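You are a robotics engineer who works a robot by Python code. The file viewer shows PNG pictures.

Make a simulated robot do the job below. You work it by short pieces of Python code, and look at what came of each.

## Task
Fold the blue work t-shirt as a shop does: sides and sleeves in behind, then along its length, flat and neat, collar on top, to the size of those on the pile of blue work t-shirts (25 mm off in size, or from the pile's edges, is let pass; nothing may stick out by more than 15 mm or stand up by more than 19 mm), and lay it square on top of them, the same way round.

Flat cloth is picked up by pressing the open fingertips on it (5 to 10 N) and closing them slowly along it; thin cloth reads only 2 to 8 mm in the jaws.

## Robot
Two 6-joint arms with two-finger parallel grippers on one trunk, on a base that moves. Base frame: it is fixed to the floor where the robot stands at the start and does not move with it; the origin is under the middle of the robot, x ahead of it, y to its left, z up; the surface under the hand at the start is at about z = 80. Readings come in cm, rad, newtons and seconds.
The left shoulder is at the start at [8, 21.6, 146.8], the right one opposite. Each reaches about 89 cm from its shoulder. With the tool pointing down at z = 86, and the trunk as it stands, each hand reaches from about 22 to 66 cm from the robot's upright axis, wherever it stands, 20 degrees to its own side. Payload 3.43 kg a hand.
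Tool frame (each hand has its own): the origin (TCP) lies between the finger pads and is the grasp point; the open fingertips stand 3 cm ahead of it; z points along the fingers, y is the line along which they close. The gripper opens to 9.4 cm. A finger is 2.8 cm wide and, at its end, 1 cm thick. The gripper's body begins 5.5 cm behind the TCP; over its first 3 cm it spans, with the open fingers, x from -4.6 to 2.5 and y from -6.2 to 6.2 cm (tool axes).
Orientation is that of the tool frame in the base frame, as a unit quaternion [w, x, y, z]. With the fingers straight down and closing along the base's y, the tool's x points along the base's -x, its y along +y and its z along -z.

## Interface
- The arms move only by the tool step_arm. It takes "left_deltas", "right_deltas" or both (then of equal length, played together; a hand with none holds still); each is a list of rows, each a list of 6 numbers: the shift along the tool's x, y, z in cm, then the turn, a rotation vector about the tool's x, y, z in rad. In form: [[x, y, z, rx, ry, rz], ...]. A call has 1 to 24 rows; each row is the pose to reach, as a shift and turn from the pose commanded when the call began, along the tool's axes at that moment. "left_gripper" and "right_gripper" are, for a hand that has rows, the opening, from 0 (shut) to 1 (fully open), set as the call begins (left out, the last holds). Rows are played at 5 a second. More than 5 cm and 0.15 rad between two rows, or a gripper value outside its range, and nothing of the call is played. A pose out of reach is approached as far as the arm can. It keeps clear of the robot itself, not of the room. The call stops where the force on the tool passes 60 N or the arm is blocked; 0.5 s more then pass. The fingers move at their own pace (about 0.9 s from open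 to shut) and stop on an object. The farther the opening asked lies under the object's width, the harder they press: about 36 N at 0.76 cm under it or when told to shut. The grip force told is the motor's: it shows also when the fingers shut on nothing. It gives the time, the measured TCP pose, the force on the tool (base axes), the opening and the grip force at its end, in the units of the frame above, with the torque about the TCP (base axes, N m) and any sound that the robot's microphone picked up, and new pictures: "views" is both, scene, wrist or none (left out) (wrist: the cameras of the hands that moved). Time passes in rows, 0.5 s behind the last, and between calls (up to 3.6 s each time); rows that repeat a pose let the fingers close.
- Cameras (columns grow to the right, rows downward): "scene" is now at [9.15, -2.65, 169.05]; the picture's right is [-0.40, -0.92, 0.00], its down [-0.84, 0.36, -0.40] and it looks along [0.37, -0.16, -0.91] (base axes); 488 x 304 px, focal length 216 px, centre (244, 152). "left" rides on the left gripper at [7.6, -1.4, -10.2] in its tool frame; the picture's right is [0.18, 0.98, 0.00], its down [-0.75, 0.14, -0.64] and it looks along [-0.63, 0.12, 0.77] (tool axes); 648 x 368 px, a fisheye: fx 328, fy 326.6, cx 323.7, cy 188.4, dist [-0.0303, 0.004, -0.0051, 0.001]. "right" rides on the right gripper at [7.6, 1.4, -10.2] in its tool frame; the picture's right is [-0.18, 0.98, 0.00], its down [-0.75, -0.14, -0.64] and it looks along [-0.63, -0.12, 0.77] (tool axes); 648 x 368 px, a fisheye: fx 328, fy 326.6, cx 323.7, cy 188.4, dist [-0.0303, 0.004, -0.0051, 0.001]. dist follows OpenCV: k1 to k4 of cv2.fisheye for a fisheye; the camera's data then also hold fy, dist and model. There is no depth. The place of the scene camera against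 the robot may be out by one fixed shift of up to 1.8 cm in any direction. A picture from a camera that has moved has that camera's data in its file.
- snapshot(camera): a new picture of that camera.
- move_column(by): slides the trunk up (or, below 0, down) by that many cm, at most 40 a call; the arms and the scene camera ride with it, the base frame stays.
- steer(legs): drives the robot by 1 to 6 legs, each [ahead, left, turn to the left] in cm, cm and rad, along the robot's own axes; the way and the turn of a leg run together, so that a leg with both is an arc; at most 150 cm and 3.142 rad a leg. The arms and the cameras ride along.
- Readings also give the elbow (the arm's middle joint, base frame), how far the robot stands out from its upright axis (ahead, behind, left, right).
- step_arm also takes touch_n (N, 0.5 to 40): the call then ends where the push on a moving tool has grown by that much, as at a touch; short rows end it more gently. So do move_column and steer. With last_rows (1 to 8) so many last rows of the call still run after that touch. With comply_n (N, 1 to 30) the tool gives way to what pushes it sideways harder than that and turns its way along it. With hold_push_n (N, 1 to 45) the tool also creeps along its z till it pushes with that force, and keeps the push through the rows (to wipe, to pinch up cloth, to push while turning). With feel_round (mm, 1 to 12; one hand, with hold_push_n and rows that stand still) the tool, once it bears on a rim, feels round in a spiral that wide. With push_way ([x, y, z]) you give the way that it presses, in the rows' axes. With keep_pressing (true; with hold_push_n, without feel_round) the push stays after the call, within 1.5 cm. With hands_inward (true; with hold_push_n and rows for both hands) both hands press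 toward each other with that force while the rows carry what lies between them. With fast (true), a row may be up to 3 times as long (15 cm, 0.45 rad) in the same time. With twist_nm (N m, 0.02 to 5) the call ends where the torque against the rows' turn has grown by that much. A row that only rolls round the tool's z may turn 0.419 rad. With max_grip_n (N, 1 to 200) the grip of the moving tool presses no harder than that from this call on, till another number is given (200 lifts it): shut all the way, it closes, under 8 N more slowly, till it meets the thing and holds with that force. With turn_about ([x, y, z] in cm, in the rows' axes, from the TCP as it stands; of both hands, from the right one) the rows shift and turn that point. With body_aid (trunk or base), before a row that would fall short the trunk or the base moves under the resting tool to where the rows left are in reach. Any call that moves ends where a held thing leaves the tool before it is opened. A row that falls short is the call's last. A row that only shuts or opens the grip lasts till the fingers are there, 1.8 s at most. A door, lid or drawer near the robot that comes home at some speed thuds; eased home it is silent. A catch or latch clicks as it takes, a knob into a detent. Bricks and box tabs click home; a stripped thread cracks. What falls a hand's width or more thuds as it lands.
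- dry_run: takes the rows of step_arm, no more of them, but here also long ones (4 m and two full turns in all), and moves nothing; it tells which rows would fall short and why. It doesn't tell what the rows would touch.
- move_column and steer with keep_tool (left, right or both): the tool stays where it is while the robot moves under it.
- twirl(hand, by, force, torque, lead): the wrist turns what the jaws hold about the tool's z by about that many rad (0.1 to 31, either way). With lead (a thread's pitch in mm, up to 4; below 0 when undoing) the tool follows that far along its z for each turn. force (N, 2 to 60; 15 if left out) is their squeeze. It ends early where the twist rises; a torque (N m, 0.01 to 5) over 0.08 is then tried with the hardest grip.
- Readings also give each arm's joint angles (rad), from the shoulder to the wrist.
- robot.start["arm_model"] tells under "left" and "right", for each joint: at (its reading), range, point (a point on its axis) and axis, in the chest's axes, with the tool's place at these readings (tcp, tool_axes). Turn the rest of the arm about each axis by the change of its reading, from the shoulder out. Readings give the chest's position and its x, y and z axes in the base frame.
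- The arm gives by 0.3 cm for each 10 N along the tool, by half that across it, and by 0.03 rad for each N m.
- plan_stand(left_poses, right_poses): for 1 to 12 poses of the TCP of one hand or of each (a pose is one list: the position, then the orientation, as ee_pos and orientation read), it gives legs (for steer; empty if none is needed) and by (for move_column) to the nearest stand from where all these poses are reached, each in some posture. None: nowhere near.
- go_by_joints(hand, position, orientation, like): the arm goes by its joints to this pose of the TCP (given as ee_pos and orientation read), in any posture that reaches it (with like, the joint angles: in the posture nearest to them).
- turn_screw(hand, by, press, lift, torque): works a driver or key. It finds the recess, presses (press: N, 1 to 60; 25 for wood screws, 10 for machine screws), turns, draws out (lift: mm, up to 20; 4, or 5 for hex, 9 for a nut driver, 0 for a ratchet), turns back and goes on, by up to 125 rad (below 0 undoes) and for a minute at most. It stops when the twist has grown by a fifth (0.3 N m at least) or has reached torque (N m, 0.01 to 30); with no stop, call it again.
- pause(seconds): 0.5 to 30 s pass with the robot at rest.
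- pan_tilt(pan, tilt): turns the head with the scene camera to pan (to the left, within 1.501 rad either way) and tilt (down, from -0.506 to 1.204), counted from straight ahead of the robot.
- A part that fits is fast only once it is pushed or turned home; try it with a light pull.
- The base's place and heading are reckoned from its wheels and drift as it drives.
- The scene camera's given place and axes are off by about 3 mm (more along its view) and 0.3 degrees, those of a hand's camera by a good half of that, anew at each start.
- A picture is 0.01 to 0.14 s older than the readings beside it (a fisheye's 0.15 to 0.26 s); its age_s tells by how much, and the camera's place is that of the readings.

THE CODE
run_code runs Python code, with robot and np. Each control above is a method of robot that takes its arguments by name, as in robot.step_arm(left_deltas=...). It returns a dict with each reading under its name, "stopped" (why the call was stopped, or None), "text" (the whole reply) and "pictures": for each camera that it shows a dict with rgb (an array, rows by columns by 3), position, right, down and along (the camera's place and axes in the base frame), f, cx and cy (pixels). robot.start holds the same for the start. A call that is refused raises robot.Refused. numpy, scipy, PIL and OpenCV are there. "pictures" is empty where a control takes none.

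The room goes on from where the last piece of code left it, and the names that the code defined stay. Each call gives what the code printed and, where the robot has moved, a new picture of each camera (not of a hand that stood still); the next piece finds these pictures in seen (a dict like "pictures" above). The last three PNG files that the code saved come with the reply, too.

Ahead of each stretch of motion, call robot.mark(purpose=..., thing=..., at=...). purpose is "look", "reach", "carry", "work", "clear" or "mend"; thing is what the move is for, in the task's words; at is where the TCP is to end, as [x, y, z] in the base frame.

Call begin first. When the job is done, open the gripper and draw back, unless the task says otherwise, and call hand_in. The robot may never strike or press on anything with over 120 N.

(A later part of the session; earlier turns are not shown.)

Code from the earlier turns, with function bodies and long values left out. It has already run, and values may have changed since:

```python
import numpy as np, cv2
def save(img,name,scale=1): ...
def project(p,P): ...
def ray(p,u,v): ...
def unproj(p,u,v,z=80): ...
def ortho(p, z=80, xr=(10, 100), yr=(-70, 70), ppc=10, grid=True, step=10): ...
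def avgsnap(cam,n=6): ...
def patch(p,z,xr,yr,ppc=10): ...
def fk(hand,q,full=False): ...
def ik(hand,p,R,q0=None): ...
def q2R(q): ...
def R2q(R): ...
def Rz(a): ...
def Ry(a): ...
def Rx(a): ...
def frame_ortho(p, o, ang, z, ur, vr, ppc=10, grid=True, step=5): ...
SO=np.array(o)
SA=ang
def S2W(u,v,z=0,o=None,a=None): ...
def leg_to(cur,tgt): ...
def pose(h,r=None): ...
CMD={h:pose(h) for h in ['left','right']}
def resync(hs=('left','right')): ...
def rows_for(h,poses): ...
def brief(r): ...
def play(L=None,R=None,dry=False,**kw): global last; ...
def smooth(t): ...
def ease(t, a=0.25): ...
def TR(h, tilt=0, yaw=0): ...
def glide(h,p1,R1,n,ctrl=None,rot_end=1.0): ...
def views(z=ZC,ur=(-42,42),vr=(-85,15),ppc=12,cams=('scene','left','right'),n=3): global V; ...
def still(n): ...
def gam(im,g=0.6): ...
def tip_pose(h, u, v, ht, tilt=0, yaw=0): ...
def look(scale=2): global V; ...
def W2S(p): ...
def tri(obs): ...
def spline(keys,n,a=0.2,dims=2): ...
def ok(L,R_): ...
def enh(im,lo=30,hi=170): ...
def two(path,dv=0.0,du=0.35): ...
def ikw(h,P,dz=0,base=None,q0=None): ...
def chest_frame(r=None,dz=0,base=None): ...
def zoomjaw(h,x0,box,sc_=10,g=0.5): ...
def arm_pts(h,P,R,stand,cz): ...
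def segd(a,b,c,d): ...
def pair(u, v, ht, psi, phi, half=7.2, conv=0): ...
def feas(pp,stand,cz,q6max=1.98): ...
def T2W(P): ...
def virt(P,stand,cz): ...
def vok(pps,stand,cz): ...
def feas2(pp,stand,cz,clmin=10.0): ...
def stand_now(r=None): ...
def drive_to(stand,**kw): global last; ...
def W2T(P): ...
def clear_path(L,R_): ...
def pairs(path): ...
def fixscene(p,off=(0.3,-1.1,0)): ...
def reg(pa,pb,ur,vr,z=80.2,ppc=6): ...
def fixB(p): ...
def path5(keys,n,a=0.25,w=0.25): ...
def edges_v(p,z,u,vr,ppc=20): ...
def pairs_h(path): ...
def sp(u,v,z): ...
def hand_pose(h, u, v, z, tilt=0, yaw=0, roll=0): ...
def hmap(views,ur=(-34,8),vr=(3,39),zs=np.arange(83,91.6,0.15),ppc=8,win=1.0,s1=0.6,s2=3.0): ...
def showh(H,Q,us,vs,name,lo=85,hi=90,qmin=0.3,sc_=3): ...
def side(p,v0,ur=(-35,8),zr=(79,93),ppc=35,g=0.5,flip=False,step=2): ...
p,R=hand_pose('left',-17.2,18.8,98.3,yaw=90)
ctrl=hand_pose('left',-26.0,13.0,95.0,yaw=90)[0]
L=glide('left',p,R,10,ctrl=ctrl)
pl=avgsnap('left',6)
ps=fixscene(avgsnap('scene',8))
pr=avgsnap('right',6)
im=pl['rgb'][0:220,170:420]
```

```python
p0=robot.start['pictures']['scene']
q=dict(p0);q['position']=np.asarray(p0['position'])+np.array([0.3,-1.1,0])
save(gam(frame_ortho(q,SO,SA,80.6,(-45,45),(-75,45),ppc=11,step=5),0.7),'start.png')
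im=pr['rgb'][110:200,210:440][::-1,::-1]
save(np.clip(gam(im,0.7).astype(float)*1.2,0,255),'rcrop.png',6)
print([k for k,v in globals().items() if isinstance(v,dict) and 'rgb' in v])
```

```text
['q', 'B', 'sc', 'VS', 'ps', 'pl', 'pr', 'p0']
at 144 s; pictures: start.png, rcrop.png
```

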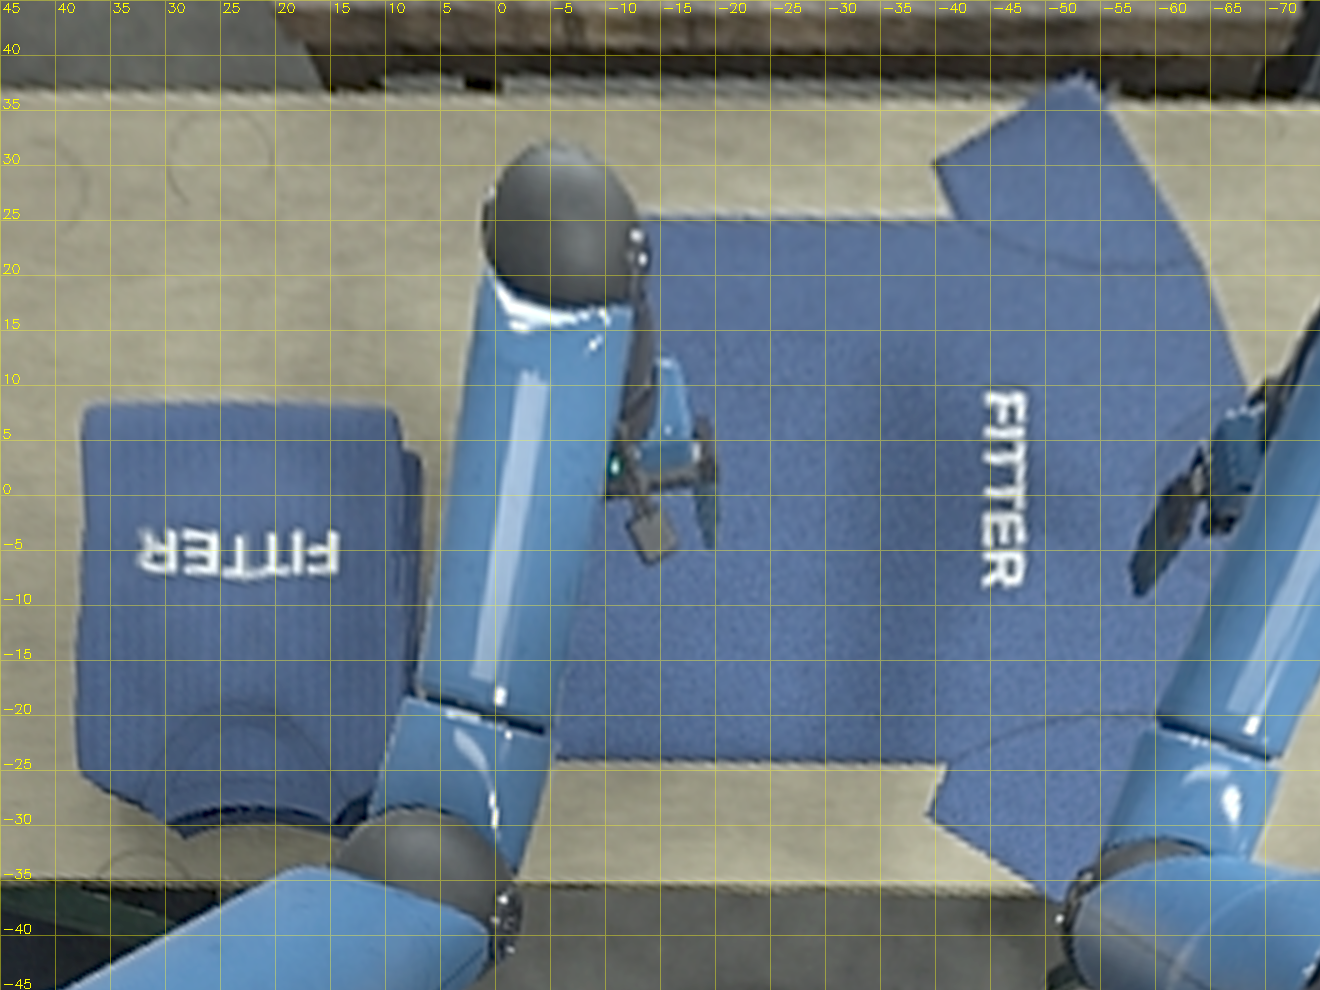

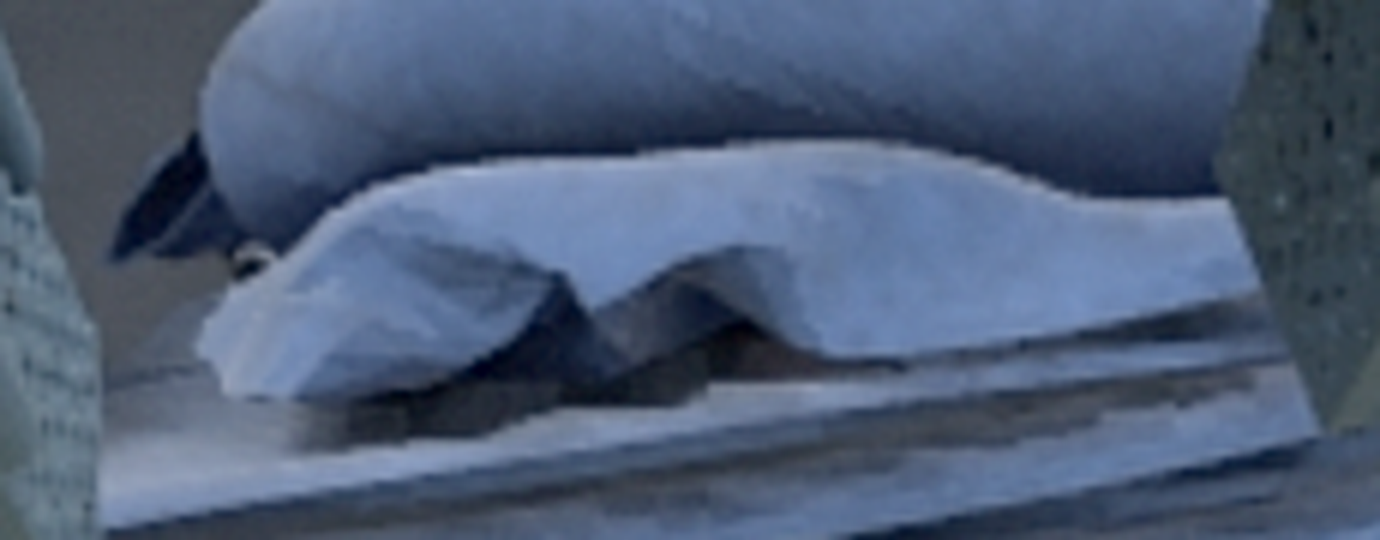

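```python
pR,RR=hand_pose('right',-23.6,9.3,90.2,roll=17)
ctrl=hand_pose('right',-22.5,1.0,93.5,roll=35)[0]
Rr=glide('right',pR,RR,10,ctrl=ctrl)
pL,RL=hand_pose('left',-19.3,18.8,96.3,yaw=90)
print(np.round(RL[:,2],2))
for t in (0,6,10):
    Rt=Rz(SA)@Ry(np.radians(-t))@Rz(-SA)@RL
    pt=S2W(-19.3,18.8,96.3)-3*Rt[:,2]
    Ll=glide('left',pt,Rt,10)
    good,txt=ok(Ll,Rr);print(t,good,txt)
    if good:break
```

```text
[ 0.  0. -1.]
0 True every row is in reach
at 144 s; pictures: scene
```

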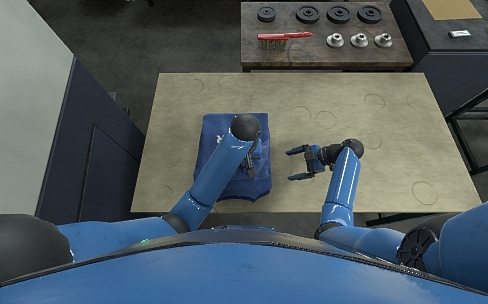

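```python
robot.mark(purpose='mend',thing='blue work t-shirt (buckled hem corner)',at=[float(x) for x in pR])
r=play(Ll,Rr,right_gripper=0.55)
pl=avgsnap('left',5);pr=avgsnap('right',5)
save(np.clip(gam(pr['rgb'],0.7).astype(float)*1.15,0,255),'right.png',2)
save(np.clip(gam(pl['rgb'],0.7).astype(float)*1.15,0,255),'left.png',2)
save(gam(frame_ortho(pr,SO,SA,87,(-33,-10),(0,30),ppc=36,step=2),0.6),'or.png')
```

```text
t 146.3 stopped None
  left uvz [-19.16  18.75  99.12] F [ 0.2 -2.4  0.2] w 0.33 g 15.3 q [-0.569, 0.112, 0.0, 1.902, -0.002, -2.012, 0.571]
  right uvz [-23.6    8.44  93.12] F [-0.7 -1.1  0.2] w 5.2 g 0.1 q [-0.23, -0.195, 0.0, 2.009, 0.288, -1.735, -1.279]
  chest [14.81, 39.39, 144.97]
at 146 s; pictures: scene, right, left, right.png, left.png, or.png
```

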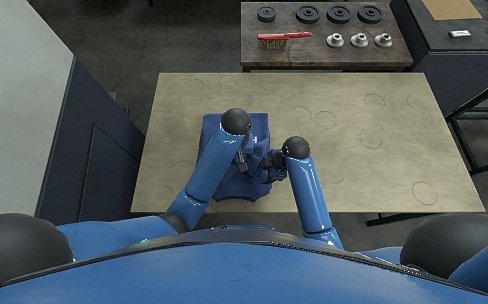

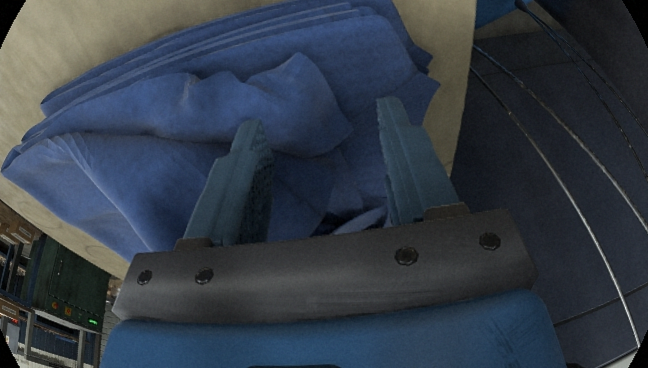

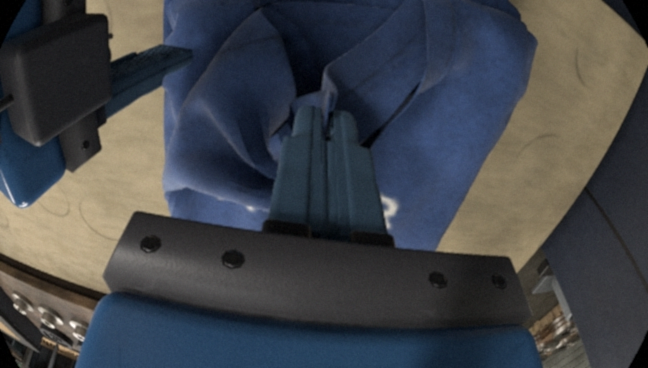

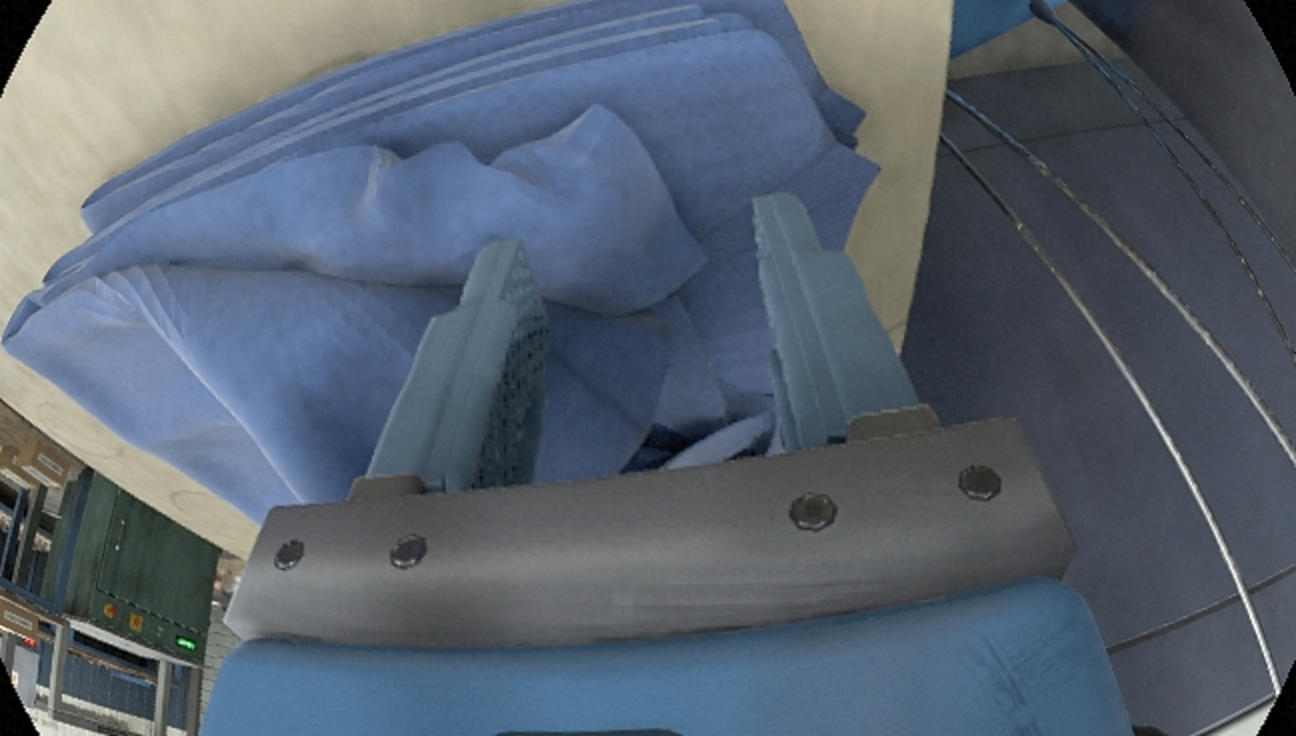

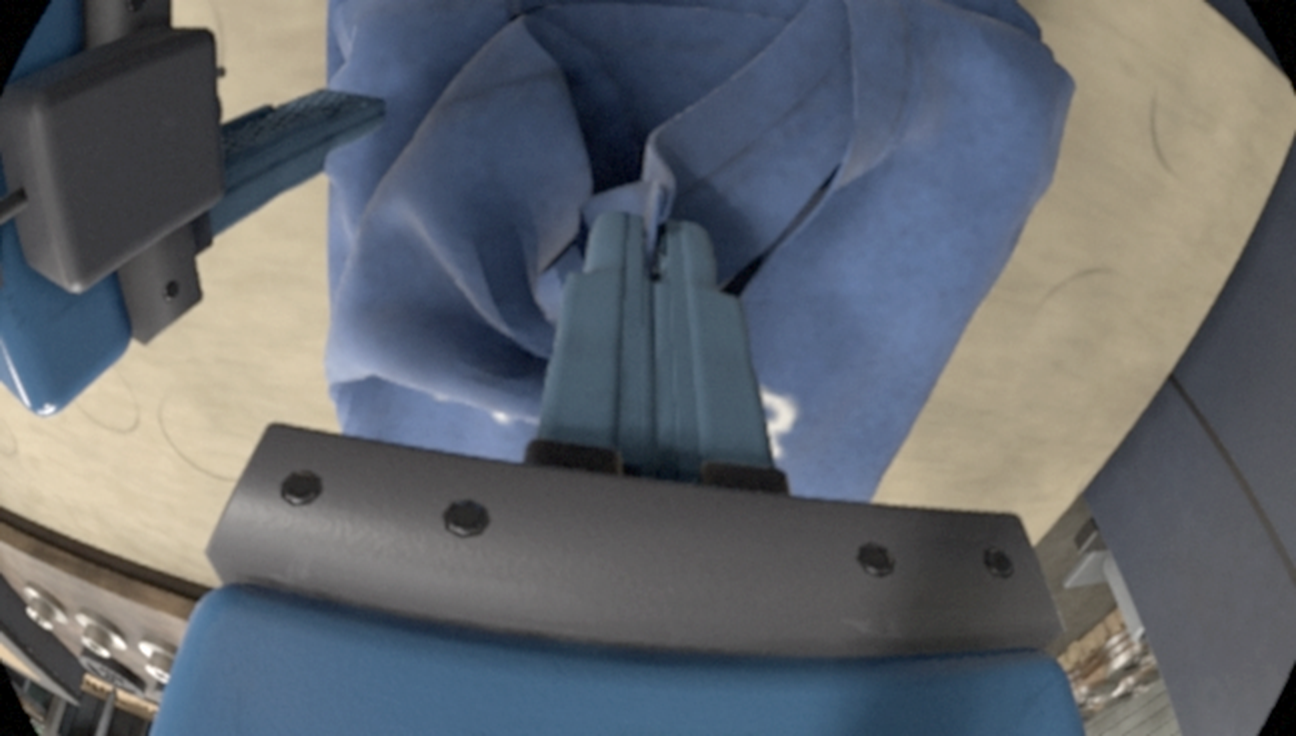

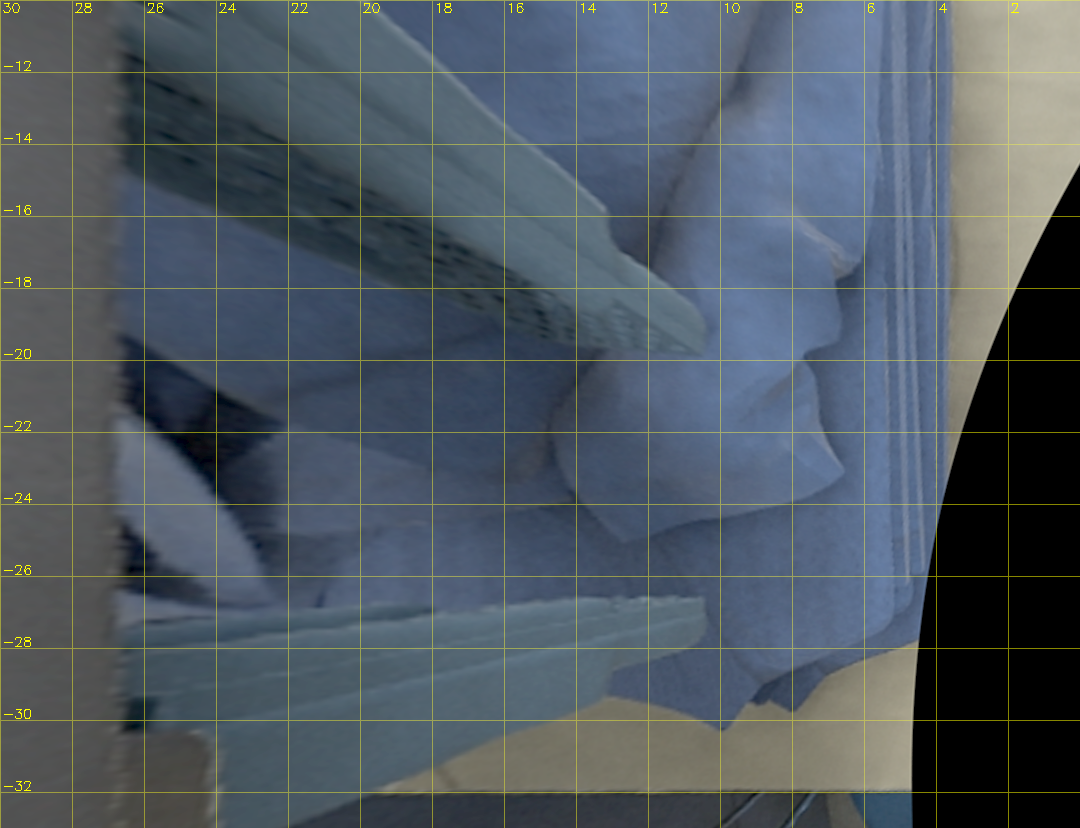

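```python
pR,RR=hand_pose('right',-23.1,9.3,87.5,roll=14,tilt=10)
Rr=glide('right',pR,RR,4)
good,txt=ok(None,Rr);print(txt)
if good:
    r=play(None,Rr,max_grip_n=20)
    r=play(None,[CMD['right']]*6,hold_push_n=6)
    p,R=CMD['right'];print(np.round(W2S(p+3*R[:,2]),2))
    pr=avgsnap('right',4)
    save(np.clip(gam(pr['rgb'],0.7).astype(float)*1.15,0,255),'right.png',2)
```

```text
every row is in reach
t 147.4 stopped None
  left uvz [-19.16  18.74  99.12] F [ 0.3 -2.5  0.1] w 0.33 g 16.1 q [-0.569, 0.112, 0.0, 1.902, -0.002, -2.012, 0.571]
  right uvz [-23.63   8.59  90.43] F [0.  0.6 1.6] w 5.2 g 0.1 q [-0.305, -0.288, 0.0, 2.0, 0.18, -1.473, -1.237]
  chest [14.82, 39.39, 144.97]
t 149.0 stopped None
  left uvz [-19.18  18.73  99.13] F [ 0.3 -2.5  0.2] w 0.33 g 15.3 q [-0.569, 0.112, 0.0, 1.902, -0.002, -2.012, 0.571]
  right uvz [-23.52   8.77  89.72] F [ 0.3 -0.1  2.5] w 5.2 g 0.0 q [-0.311, -0.283, 0.0, 1.976, 0.178, -1.452, -1.236]
  chest [14.8, 39.39, 144.97]
[-23.     9.49  86.85]
at 149 s; pictures: scene, right, right.png
```

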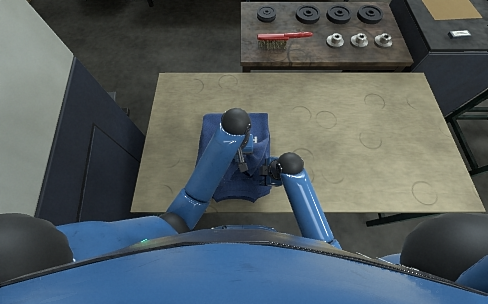

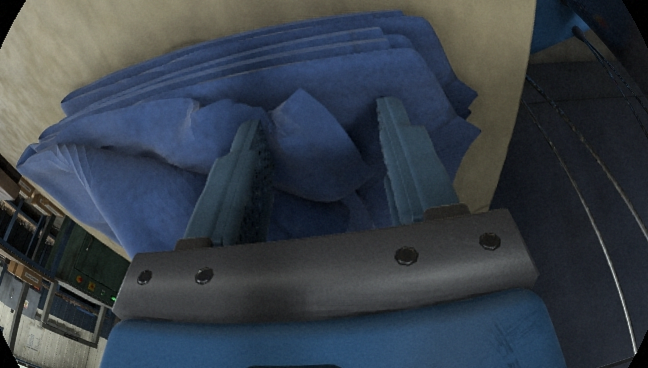

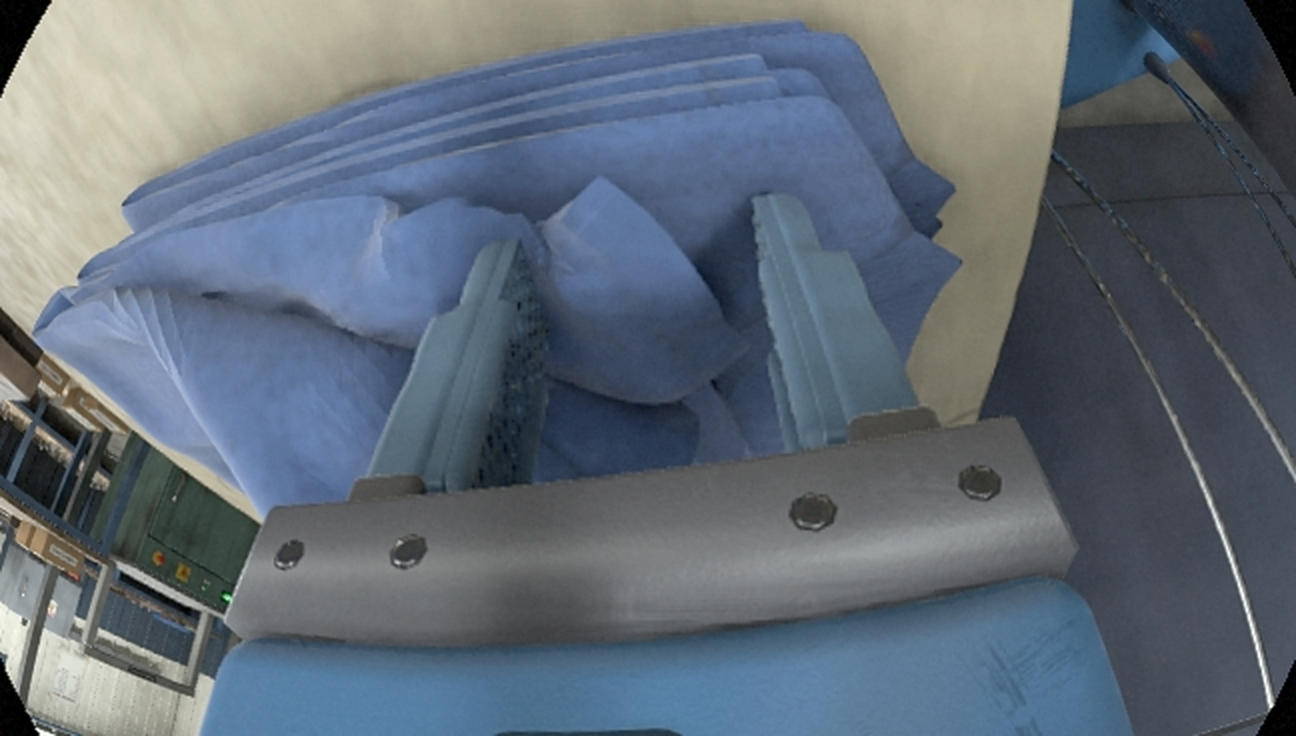

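```python
r=play(None,[CMD['right']]*3,hold_push_n=6)
for g,n in ((0.36,2),(0.18,2),(0.0,3)):
    r=play(None,[CMD['right']]*n,hold_push_n=5.5,right_gripper=g)
p,R=CMD['right'];print(np.round(W2S(p+3*R[:,2]),2))
pr=avgsnap('right',4);pl=avgsnap('left',4)
save(np.clip(gam(pr['rgb'],0.7).astype(float)*1.15,0,255),'right.png',2)
save(np.clip(gam(pl['rgb'],0.7).astype(float)*1.15,0,255),'left.png',2)
```

```text
t 150.0 stopped None
  left uvz [-19.19  18.72  99.13] F [ 0.3 -2.5  0.2] w 0.33 g 15.5 q [-0.569, 0.112, 0.0, 1.902, -0.002, -2.012, 0.571]
  right uvz [-23.51   8.8   89.52] F [-0.7  0.5  1.2] w 5.2 g 0.5 q [-0.312, -0.281, 0.0, 1.967, 0.178, -1.447, -1.236]
  chest [14.78, 39.37, 144.98]
t 151.7 stopped None
  left uvz [-19.19  18.74  99.13] F [ 0.2 -2.4  0.2] w 0.33 g 15.8 q [-0.569, 0.112, 0.0, 1.902, -0.002, -2.012, 0.571]
  right uvz [-23.41   8.83  89.3 ] F [-1.  -2.   2.7] w 3.33 g 0.2 q [-0.312, -0.281, 0.0, 1.96, 0.175, -1.435, -1.237]
  chest [14.78, 39.41, 144.98]
t 153.4 stopped None
  left uvz [-19.2   18.75  99.13] F [ 0.3 -2.5  0.1] w 0.33 g 15.6 q [-0.569, 0.112, 0.0, 1.902, -0.002, -2.012, 0.571]
  right uvz [-23.42   8.91  89.12] F [-1.  -0.7  4.8] w 1.6 g 1.4 q [-0.318, -0.281, 0.0, 1.955, 0.173, -1.429, -1.234]
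  chest [14.78, 39.41, 144.98]
t 155.6 stopped None
  left uvz [-19.25  18.75  99.12] F [ 0.2 -2.3  0.3] w 0.33 g 15.0 q [-0.569, 0.11, 0.0, 1.904, -0.002, -2.012, 0.572]
  right uvz [-23.39   8.88  89.39] F [-0.3 -1.9  4.9] w 0.42 g 22.2 q [-0.318, -0.279, 0.0, 1.962, 0.171, -1.436, -1.23]
  chest [14.76, 39.4, 144.97]
[-22.86   9.59  86.52]
at 156 s; pictures: scene, right, right.png, left.png
```

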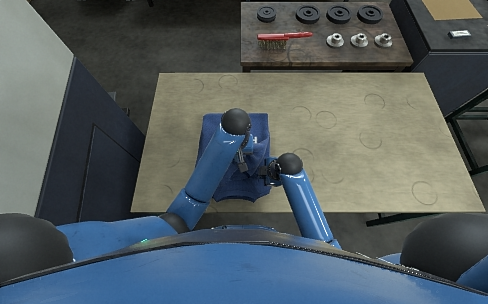

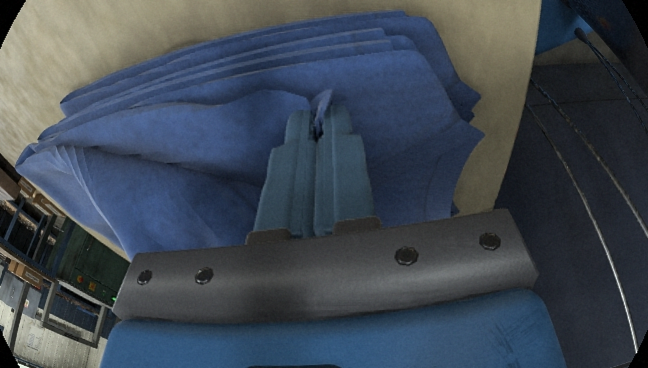

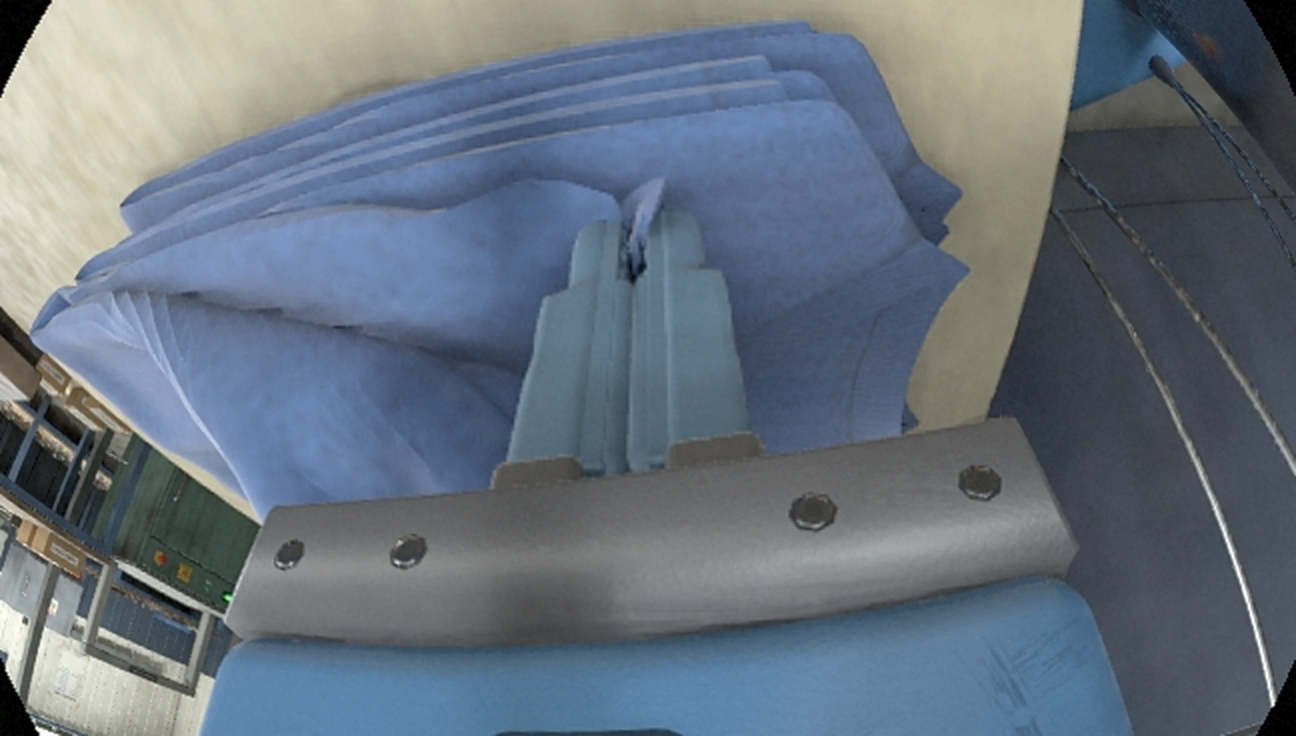

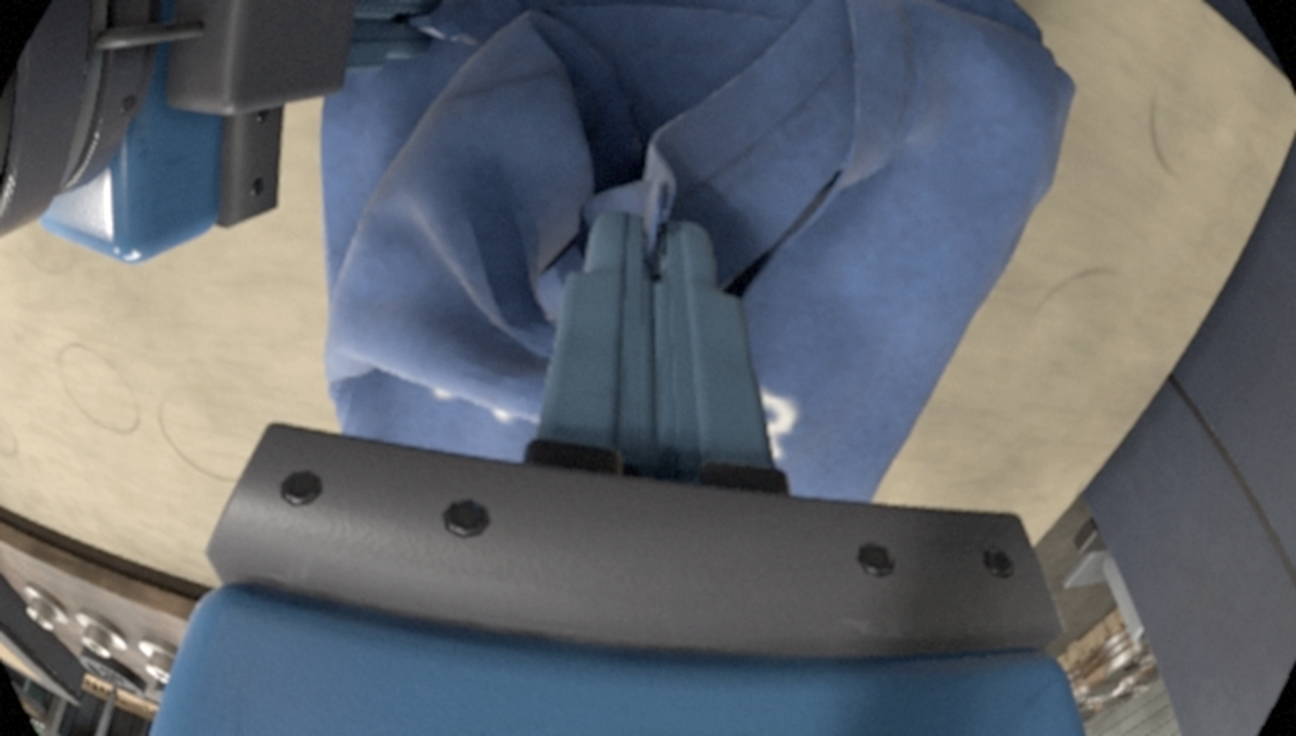

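```python
psA=fixscene(avgsnap('scene',8))
pR,RR=hand_pose('right',-23.7,7.2,87.5,roll=14,tilt=10)
ctrl=hand_pose('right',-23.0,9.3,87.7,roll=14,tilt=10)[0]
Rr=glide('right',pR,RR,6,ctrl=ctrl)
good,txt=ok(None,Rr);print(txt)
robot.mark(purpose='mend',thing='blue work t-shirt (draw the hem half square)',at=[float(x) for x in pR])
if good:
    r=play(None,Rr)
psB=fixscene(avgsnap('scene',8));pr=avgsnap('right',4);pl=avgsnap('left',4)
a=gam(frame_ortho(psA,SO,SA,86.5,(-35,8),(0,40),ppc=18,step=2),0.7);b=gam(frame_ortho(psB,SO,SA,86.5,(-35,8),(0,40),ppc=18,step=2),0.7)
save(np.hstack([a,b]),'os.png')
save(np.clip(gam(pr['rgb'],0.7).astype(float)*1.15,0,255),'right.png',2)
save(np.clip(gam(pl['rgb'],0.7).astype(float)*1.15,0,255),'left.png',2)
```

```text
every row is in reach
t 157.1 stopped None
  left uvz [-19.2   18.75  99.12] F [ 0.2 -2.3  0.3] w 0.33 g 15.2 q [-0.569, 0.11, 0.0, 1.904, -0.002, -2.012, 0.572]
  right uvz [-24.24   6.5   90.1 ] F [ 0.4 -1.4  0.8] w 0.4 g 21.1 q [-0.232, -0.319, 0.0, 2.016, 0.194, -1.468, -1.321]
  chest [14.81, 39.4, 144.97]
at 157 s; pictures: scene, right, os.png, right.png, left.png
```

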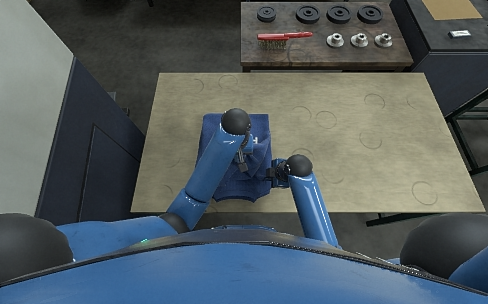

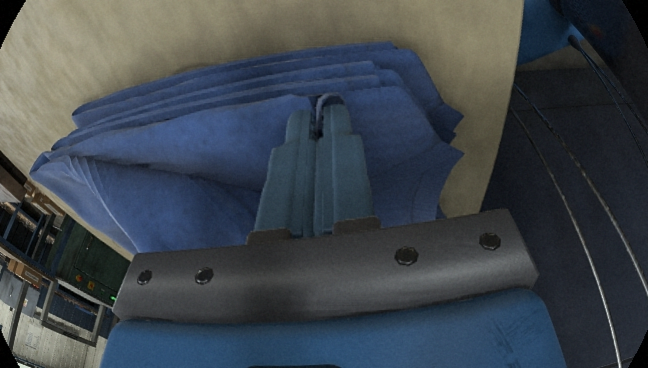

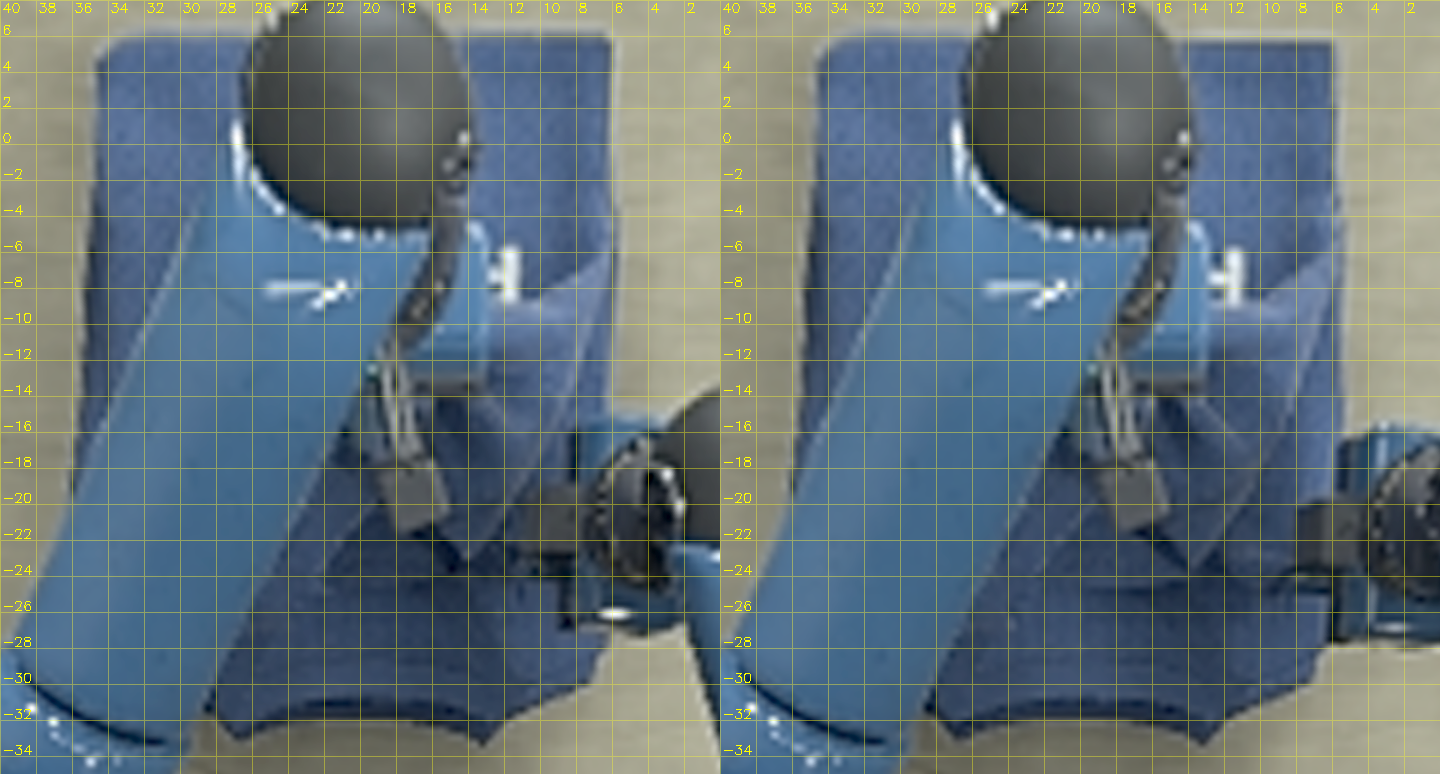

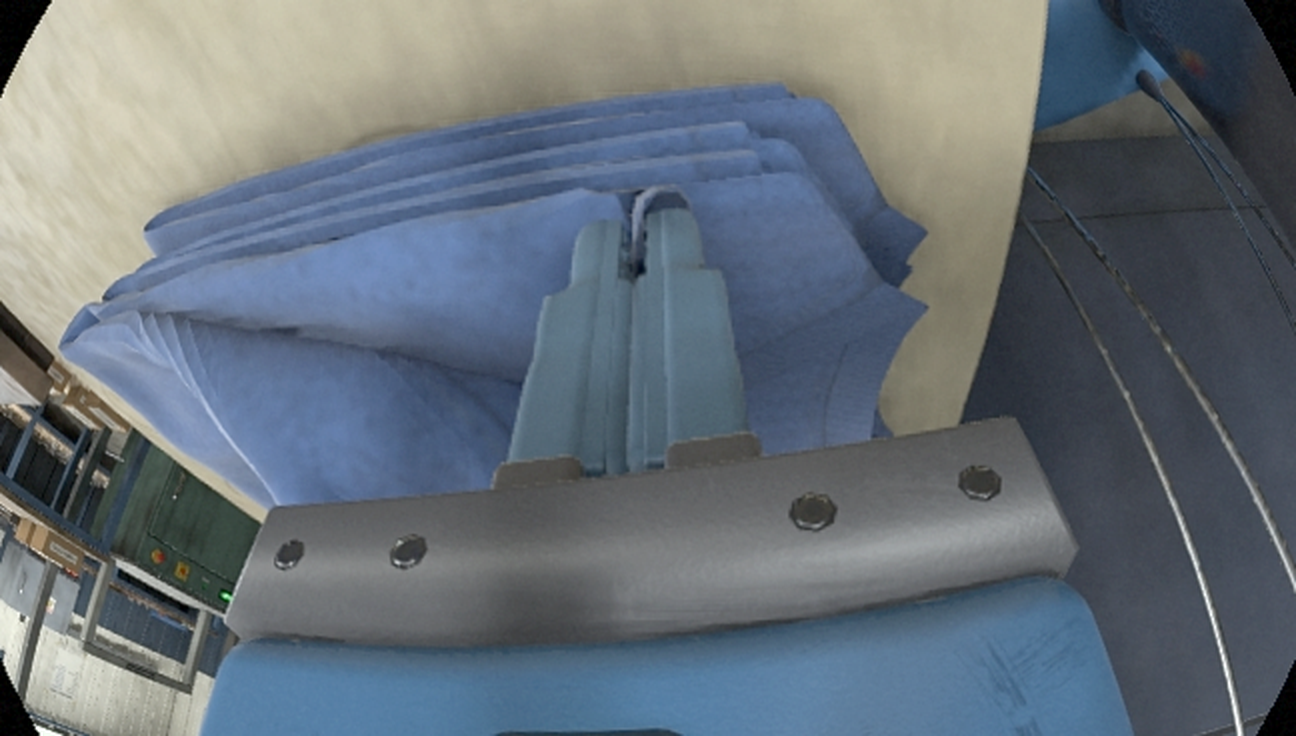

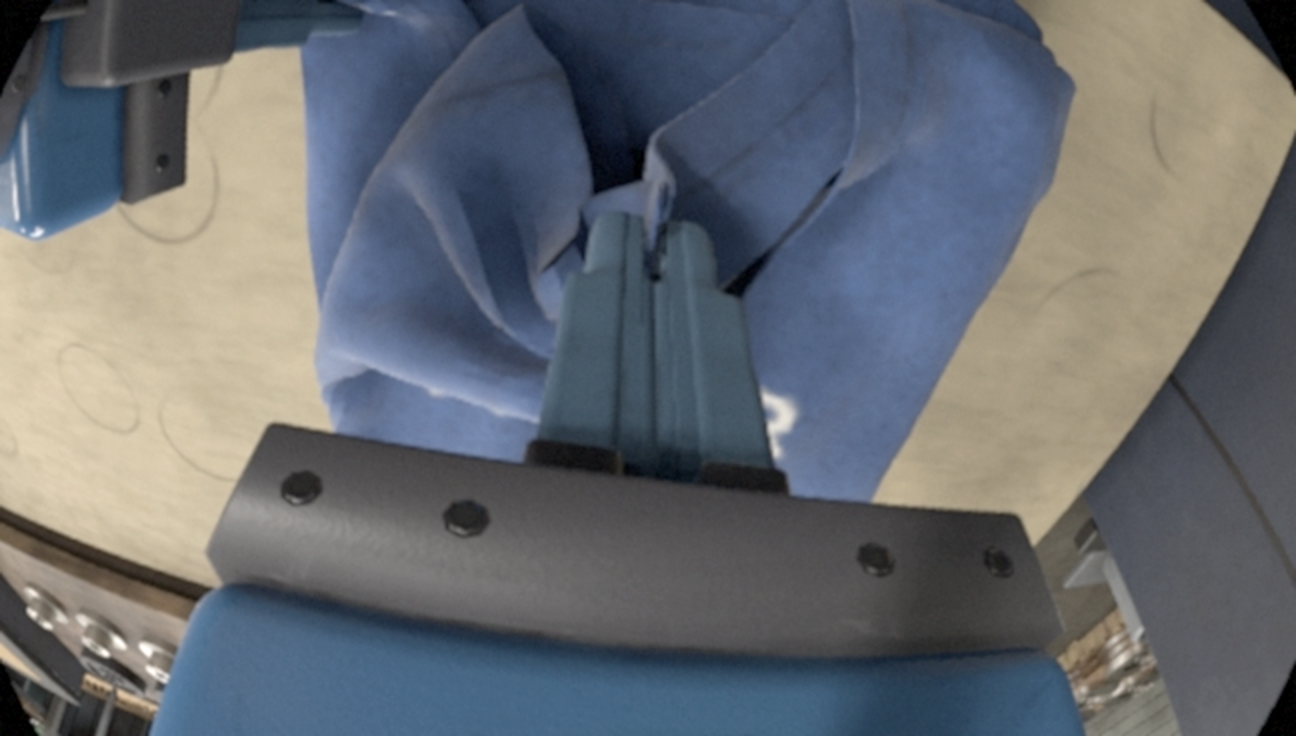

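```python
p1,R1=hand_pose('right',-23.7,7.7,87.0,roll=12,tilt=5)
robot.mark(purpose='clear',thing='blue work t-shirt (hem corner)',at=[float(x) for x in hand_pose('right',-25.9,7.7,87.0,roll=12,tilt=2)[0]])
r=play(None,glide('right',p1,R1,2))
p2,R2=hand_pose('right',-25.9,7.7,87.0,roll=12,tilt=2)
Rr=[CMD['right']]+glide('right',p2,R2,4)
r=play(None,Rr,right_gripper=0.42)
pr=avgsnap('right',4);pl=avgsnap('left',4)
save(np.clip(gam(pr['rgb'],0.7).astype(float)*1.15,0,255),'right.png',2)
save(np.clip(gam(pl['rgb'],0.7).astype(float)*1.15,0,255),'left.png',2)
```

```text
t 158.8 stopped None
  left uvz [-19.2   18.75  99.11] F [ 0.2 -1.5  1. ] w 0.33 g 15.6 q [-0.569, 0.11, 0.0, 1.904, -0.002, -2.012, 0.572]
  right uvz [-23.93   7.06  89.61] F [-0.3 -0.9  0.8] w 0.4 g 20.9 q [-0.255, -0.257, 0.0, 1.962, 0.183, -1.564, -1.302]
  chest [14.82, 39.4, 144.98]
t 160.9 stopped None
  left uvz [-19.2   18.75  99.1 ] F [ 0.2 -1.5  0.9] w 0.33 g 15.5 q [-0.569, 0.11, 0.0, 1.904, -0.002, -2.012, 0.572]
  right uvz [-25.91   7.09  89.59] F [ 0.6 -0.1  0.6] w 3.9 g 0.4 q [-0.264, -0.281, 0.0, 1.983, 0.197, -1.613, -1.299]
  chest [14.83, 39.39, 144.97]
at 161 s; pictures: scene, right, right.png, left.png
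```

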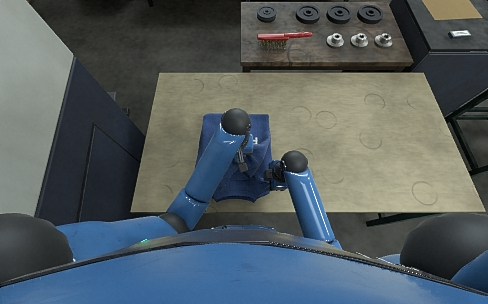

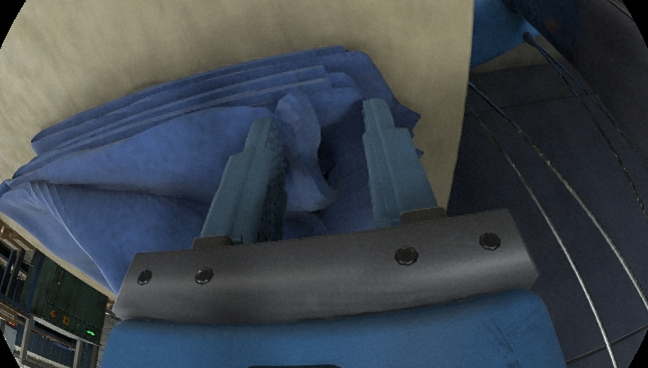

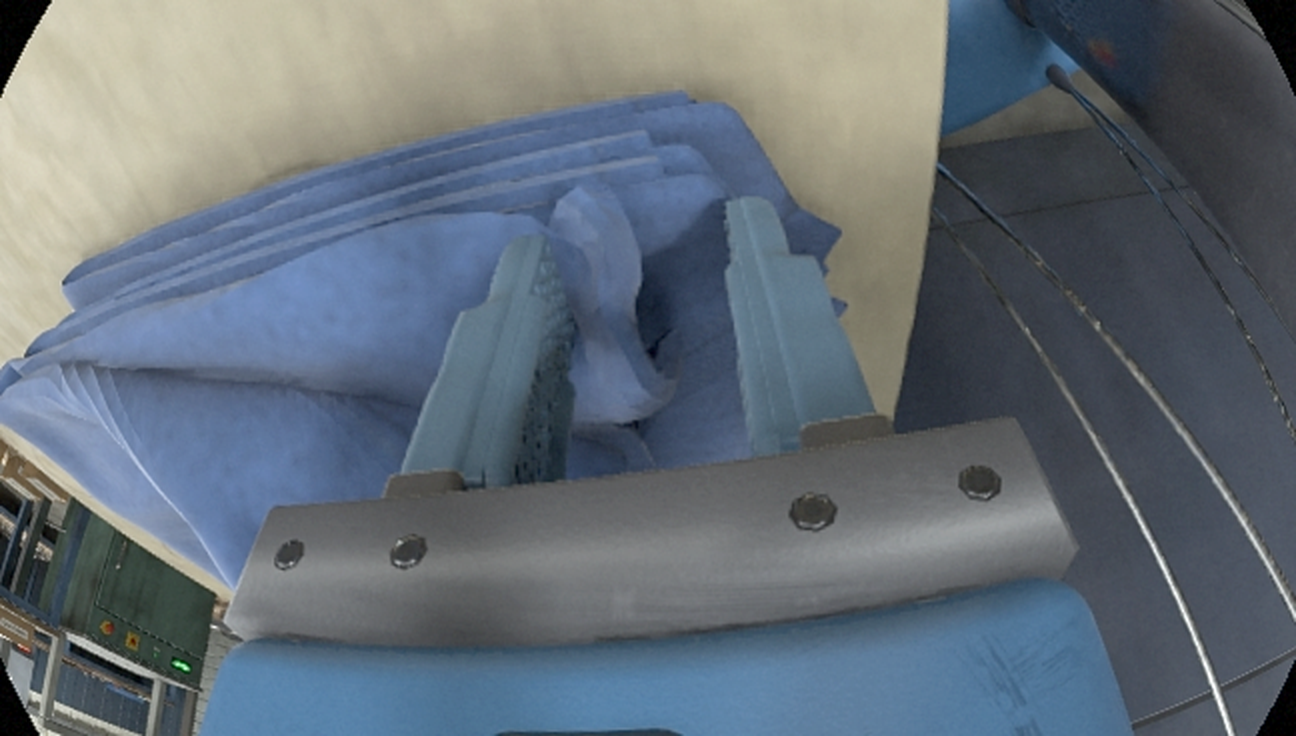

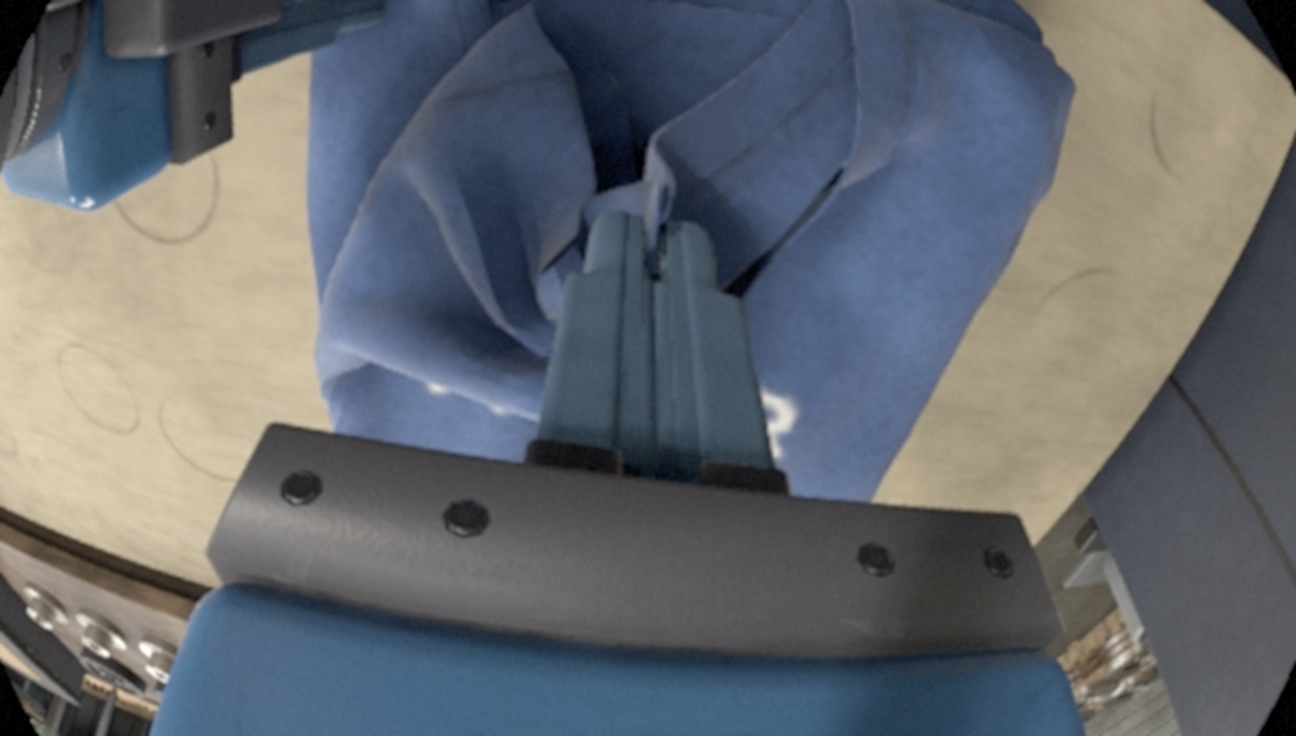

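```python
P=lambda u,v,z,roll,tilt=0:hand_pose('right',u,v,z,roll=roll,tilt=tilt)
Rr=[P(-26.7,7.7,87.05,12),P(-27.7,7.7,87.15,12),P(-28.8,7.7,87.3,12),P(-29.8,7.5,87.8,13),P(-30.2,6.8,89.2,15),P(-29.5,5.3,90.8,18),P(-27.8,3.4,91.8,21),P(-25.8,1.6,92.2,24),P(-24.4,0.4,92.2,26),P(-24,0,92.2,27)]
good,txt=ok(None,Rr);print(txt)
robot.mark(purpose='clear',thing='blue work t-shirt (hem corner)',at=[float(x) for x in Rr[-1][0]])
if good: r=play(None,Rr)
pr=avgsnap('right',4);pl=avgsnap('left',4)
save(np.clip(gam(pr['rgb'],0.7).astype(float)*1.15,0,255),'right.png',2)
save(np.clip(gam(pl['rgb'],0.7).astype(float)*1.15,0,255),'left.png',2)
ps=fixscene(avgsnap('scene',8))
save(gam(frame_ortho(ps,SO,SA,86.5,(-35,8),(0,40),ppc=22,step=2),0.7),'os.png')
```

```text
every row is in reach
t 163.5 stopped None
  left uvz [-19.21  18.75  99.11] F [-0.4 -1.7  0.5] w 0.33 g 15.5 q [-0.569, 0.11, 0.0, 1.904, -0.002, -2.012, 0.572]
  right uvz [-23.92  -1.35  94.5 ] F [-1.9 -0.4  0.7] w 3.9 g 0.0 q [0.241, -0.197, 0.0, 2.011, 0.483, -1.901, -1.681]
  chest [14.8, 39.4, 144.97]
at 163 s; pictures: scene, right, right.png, left.png, os.png
```

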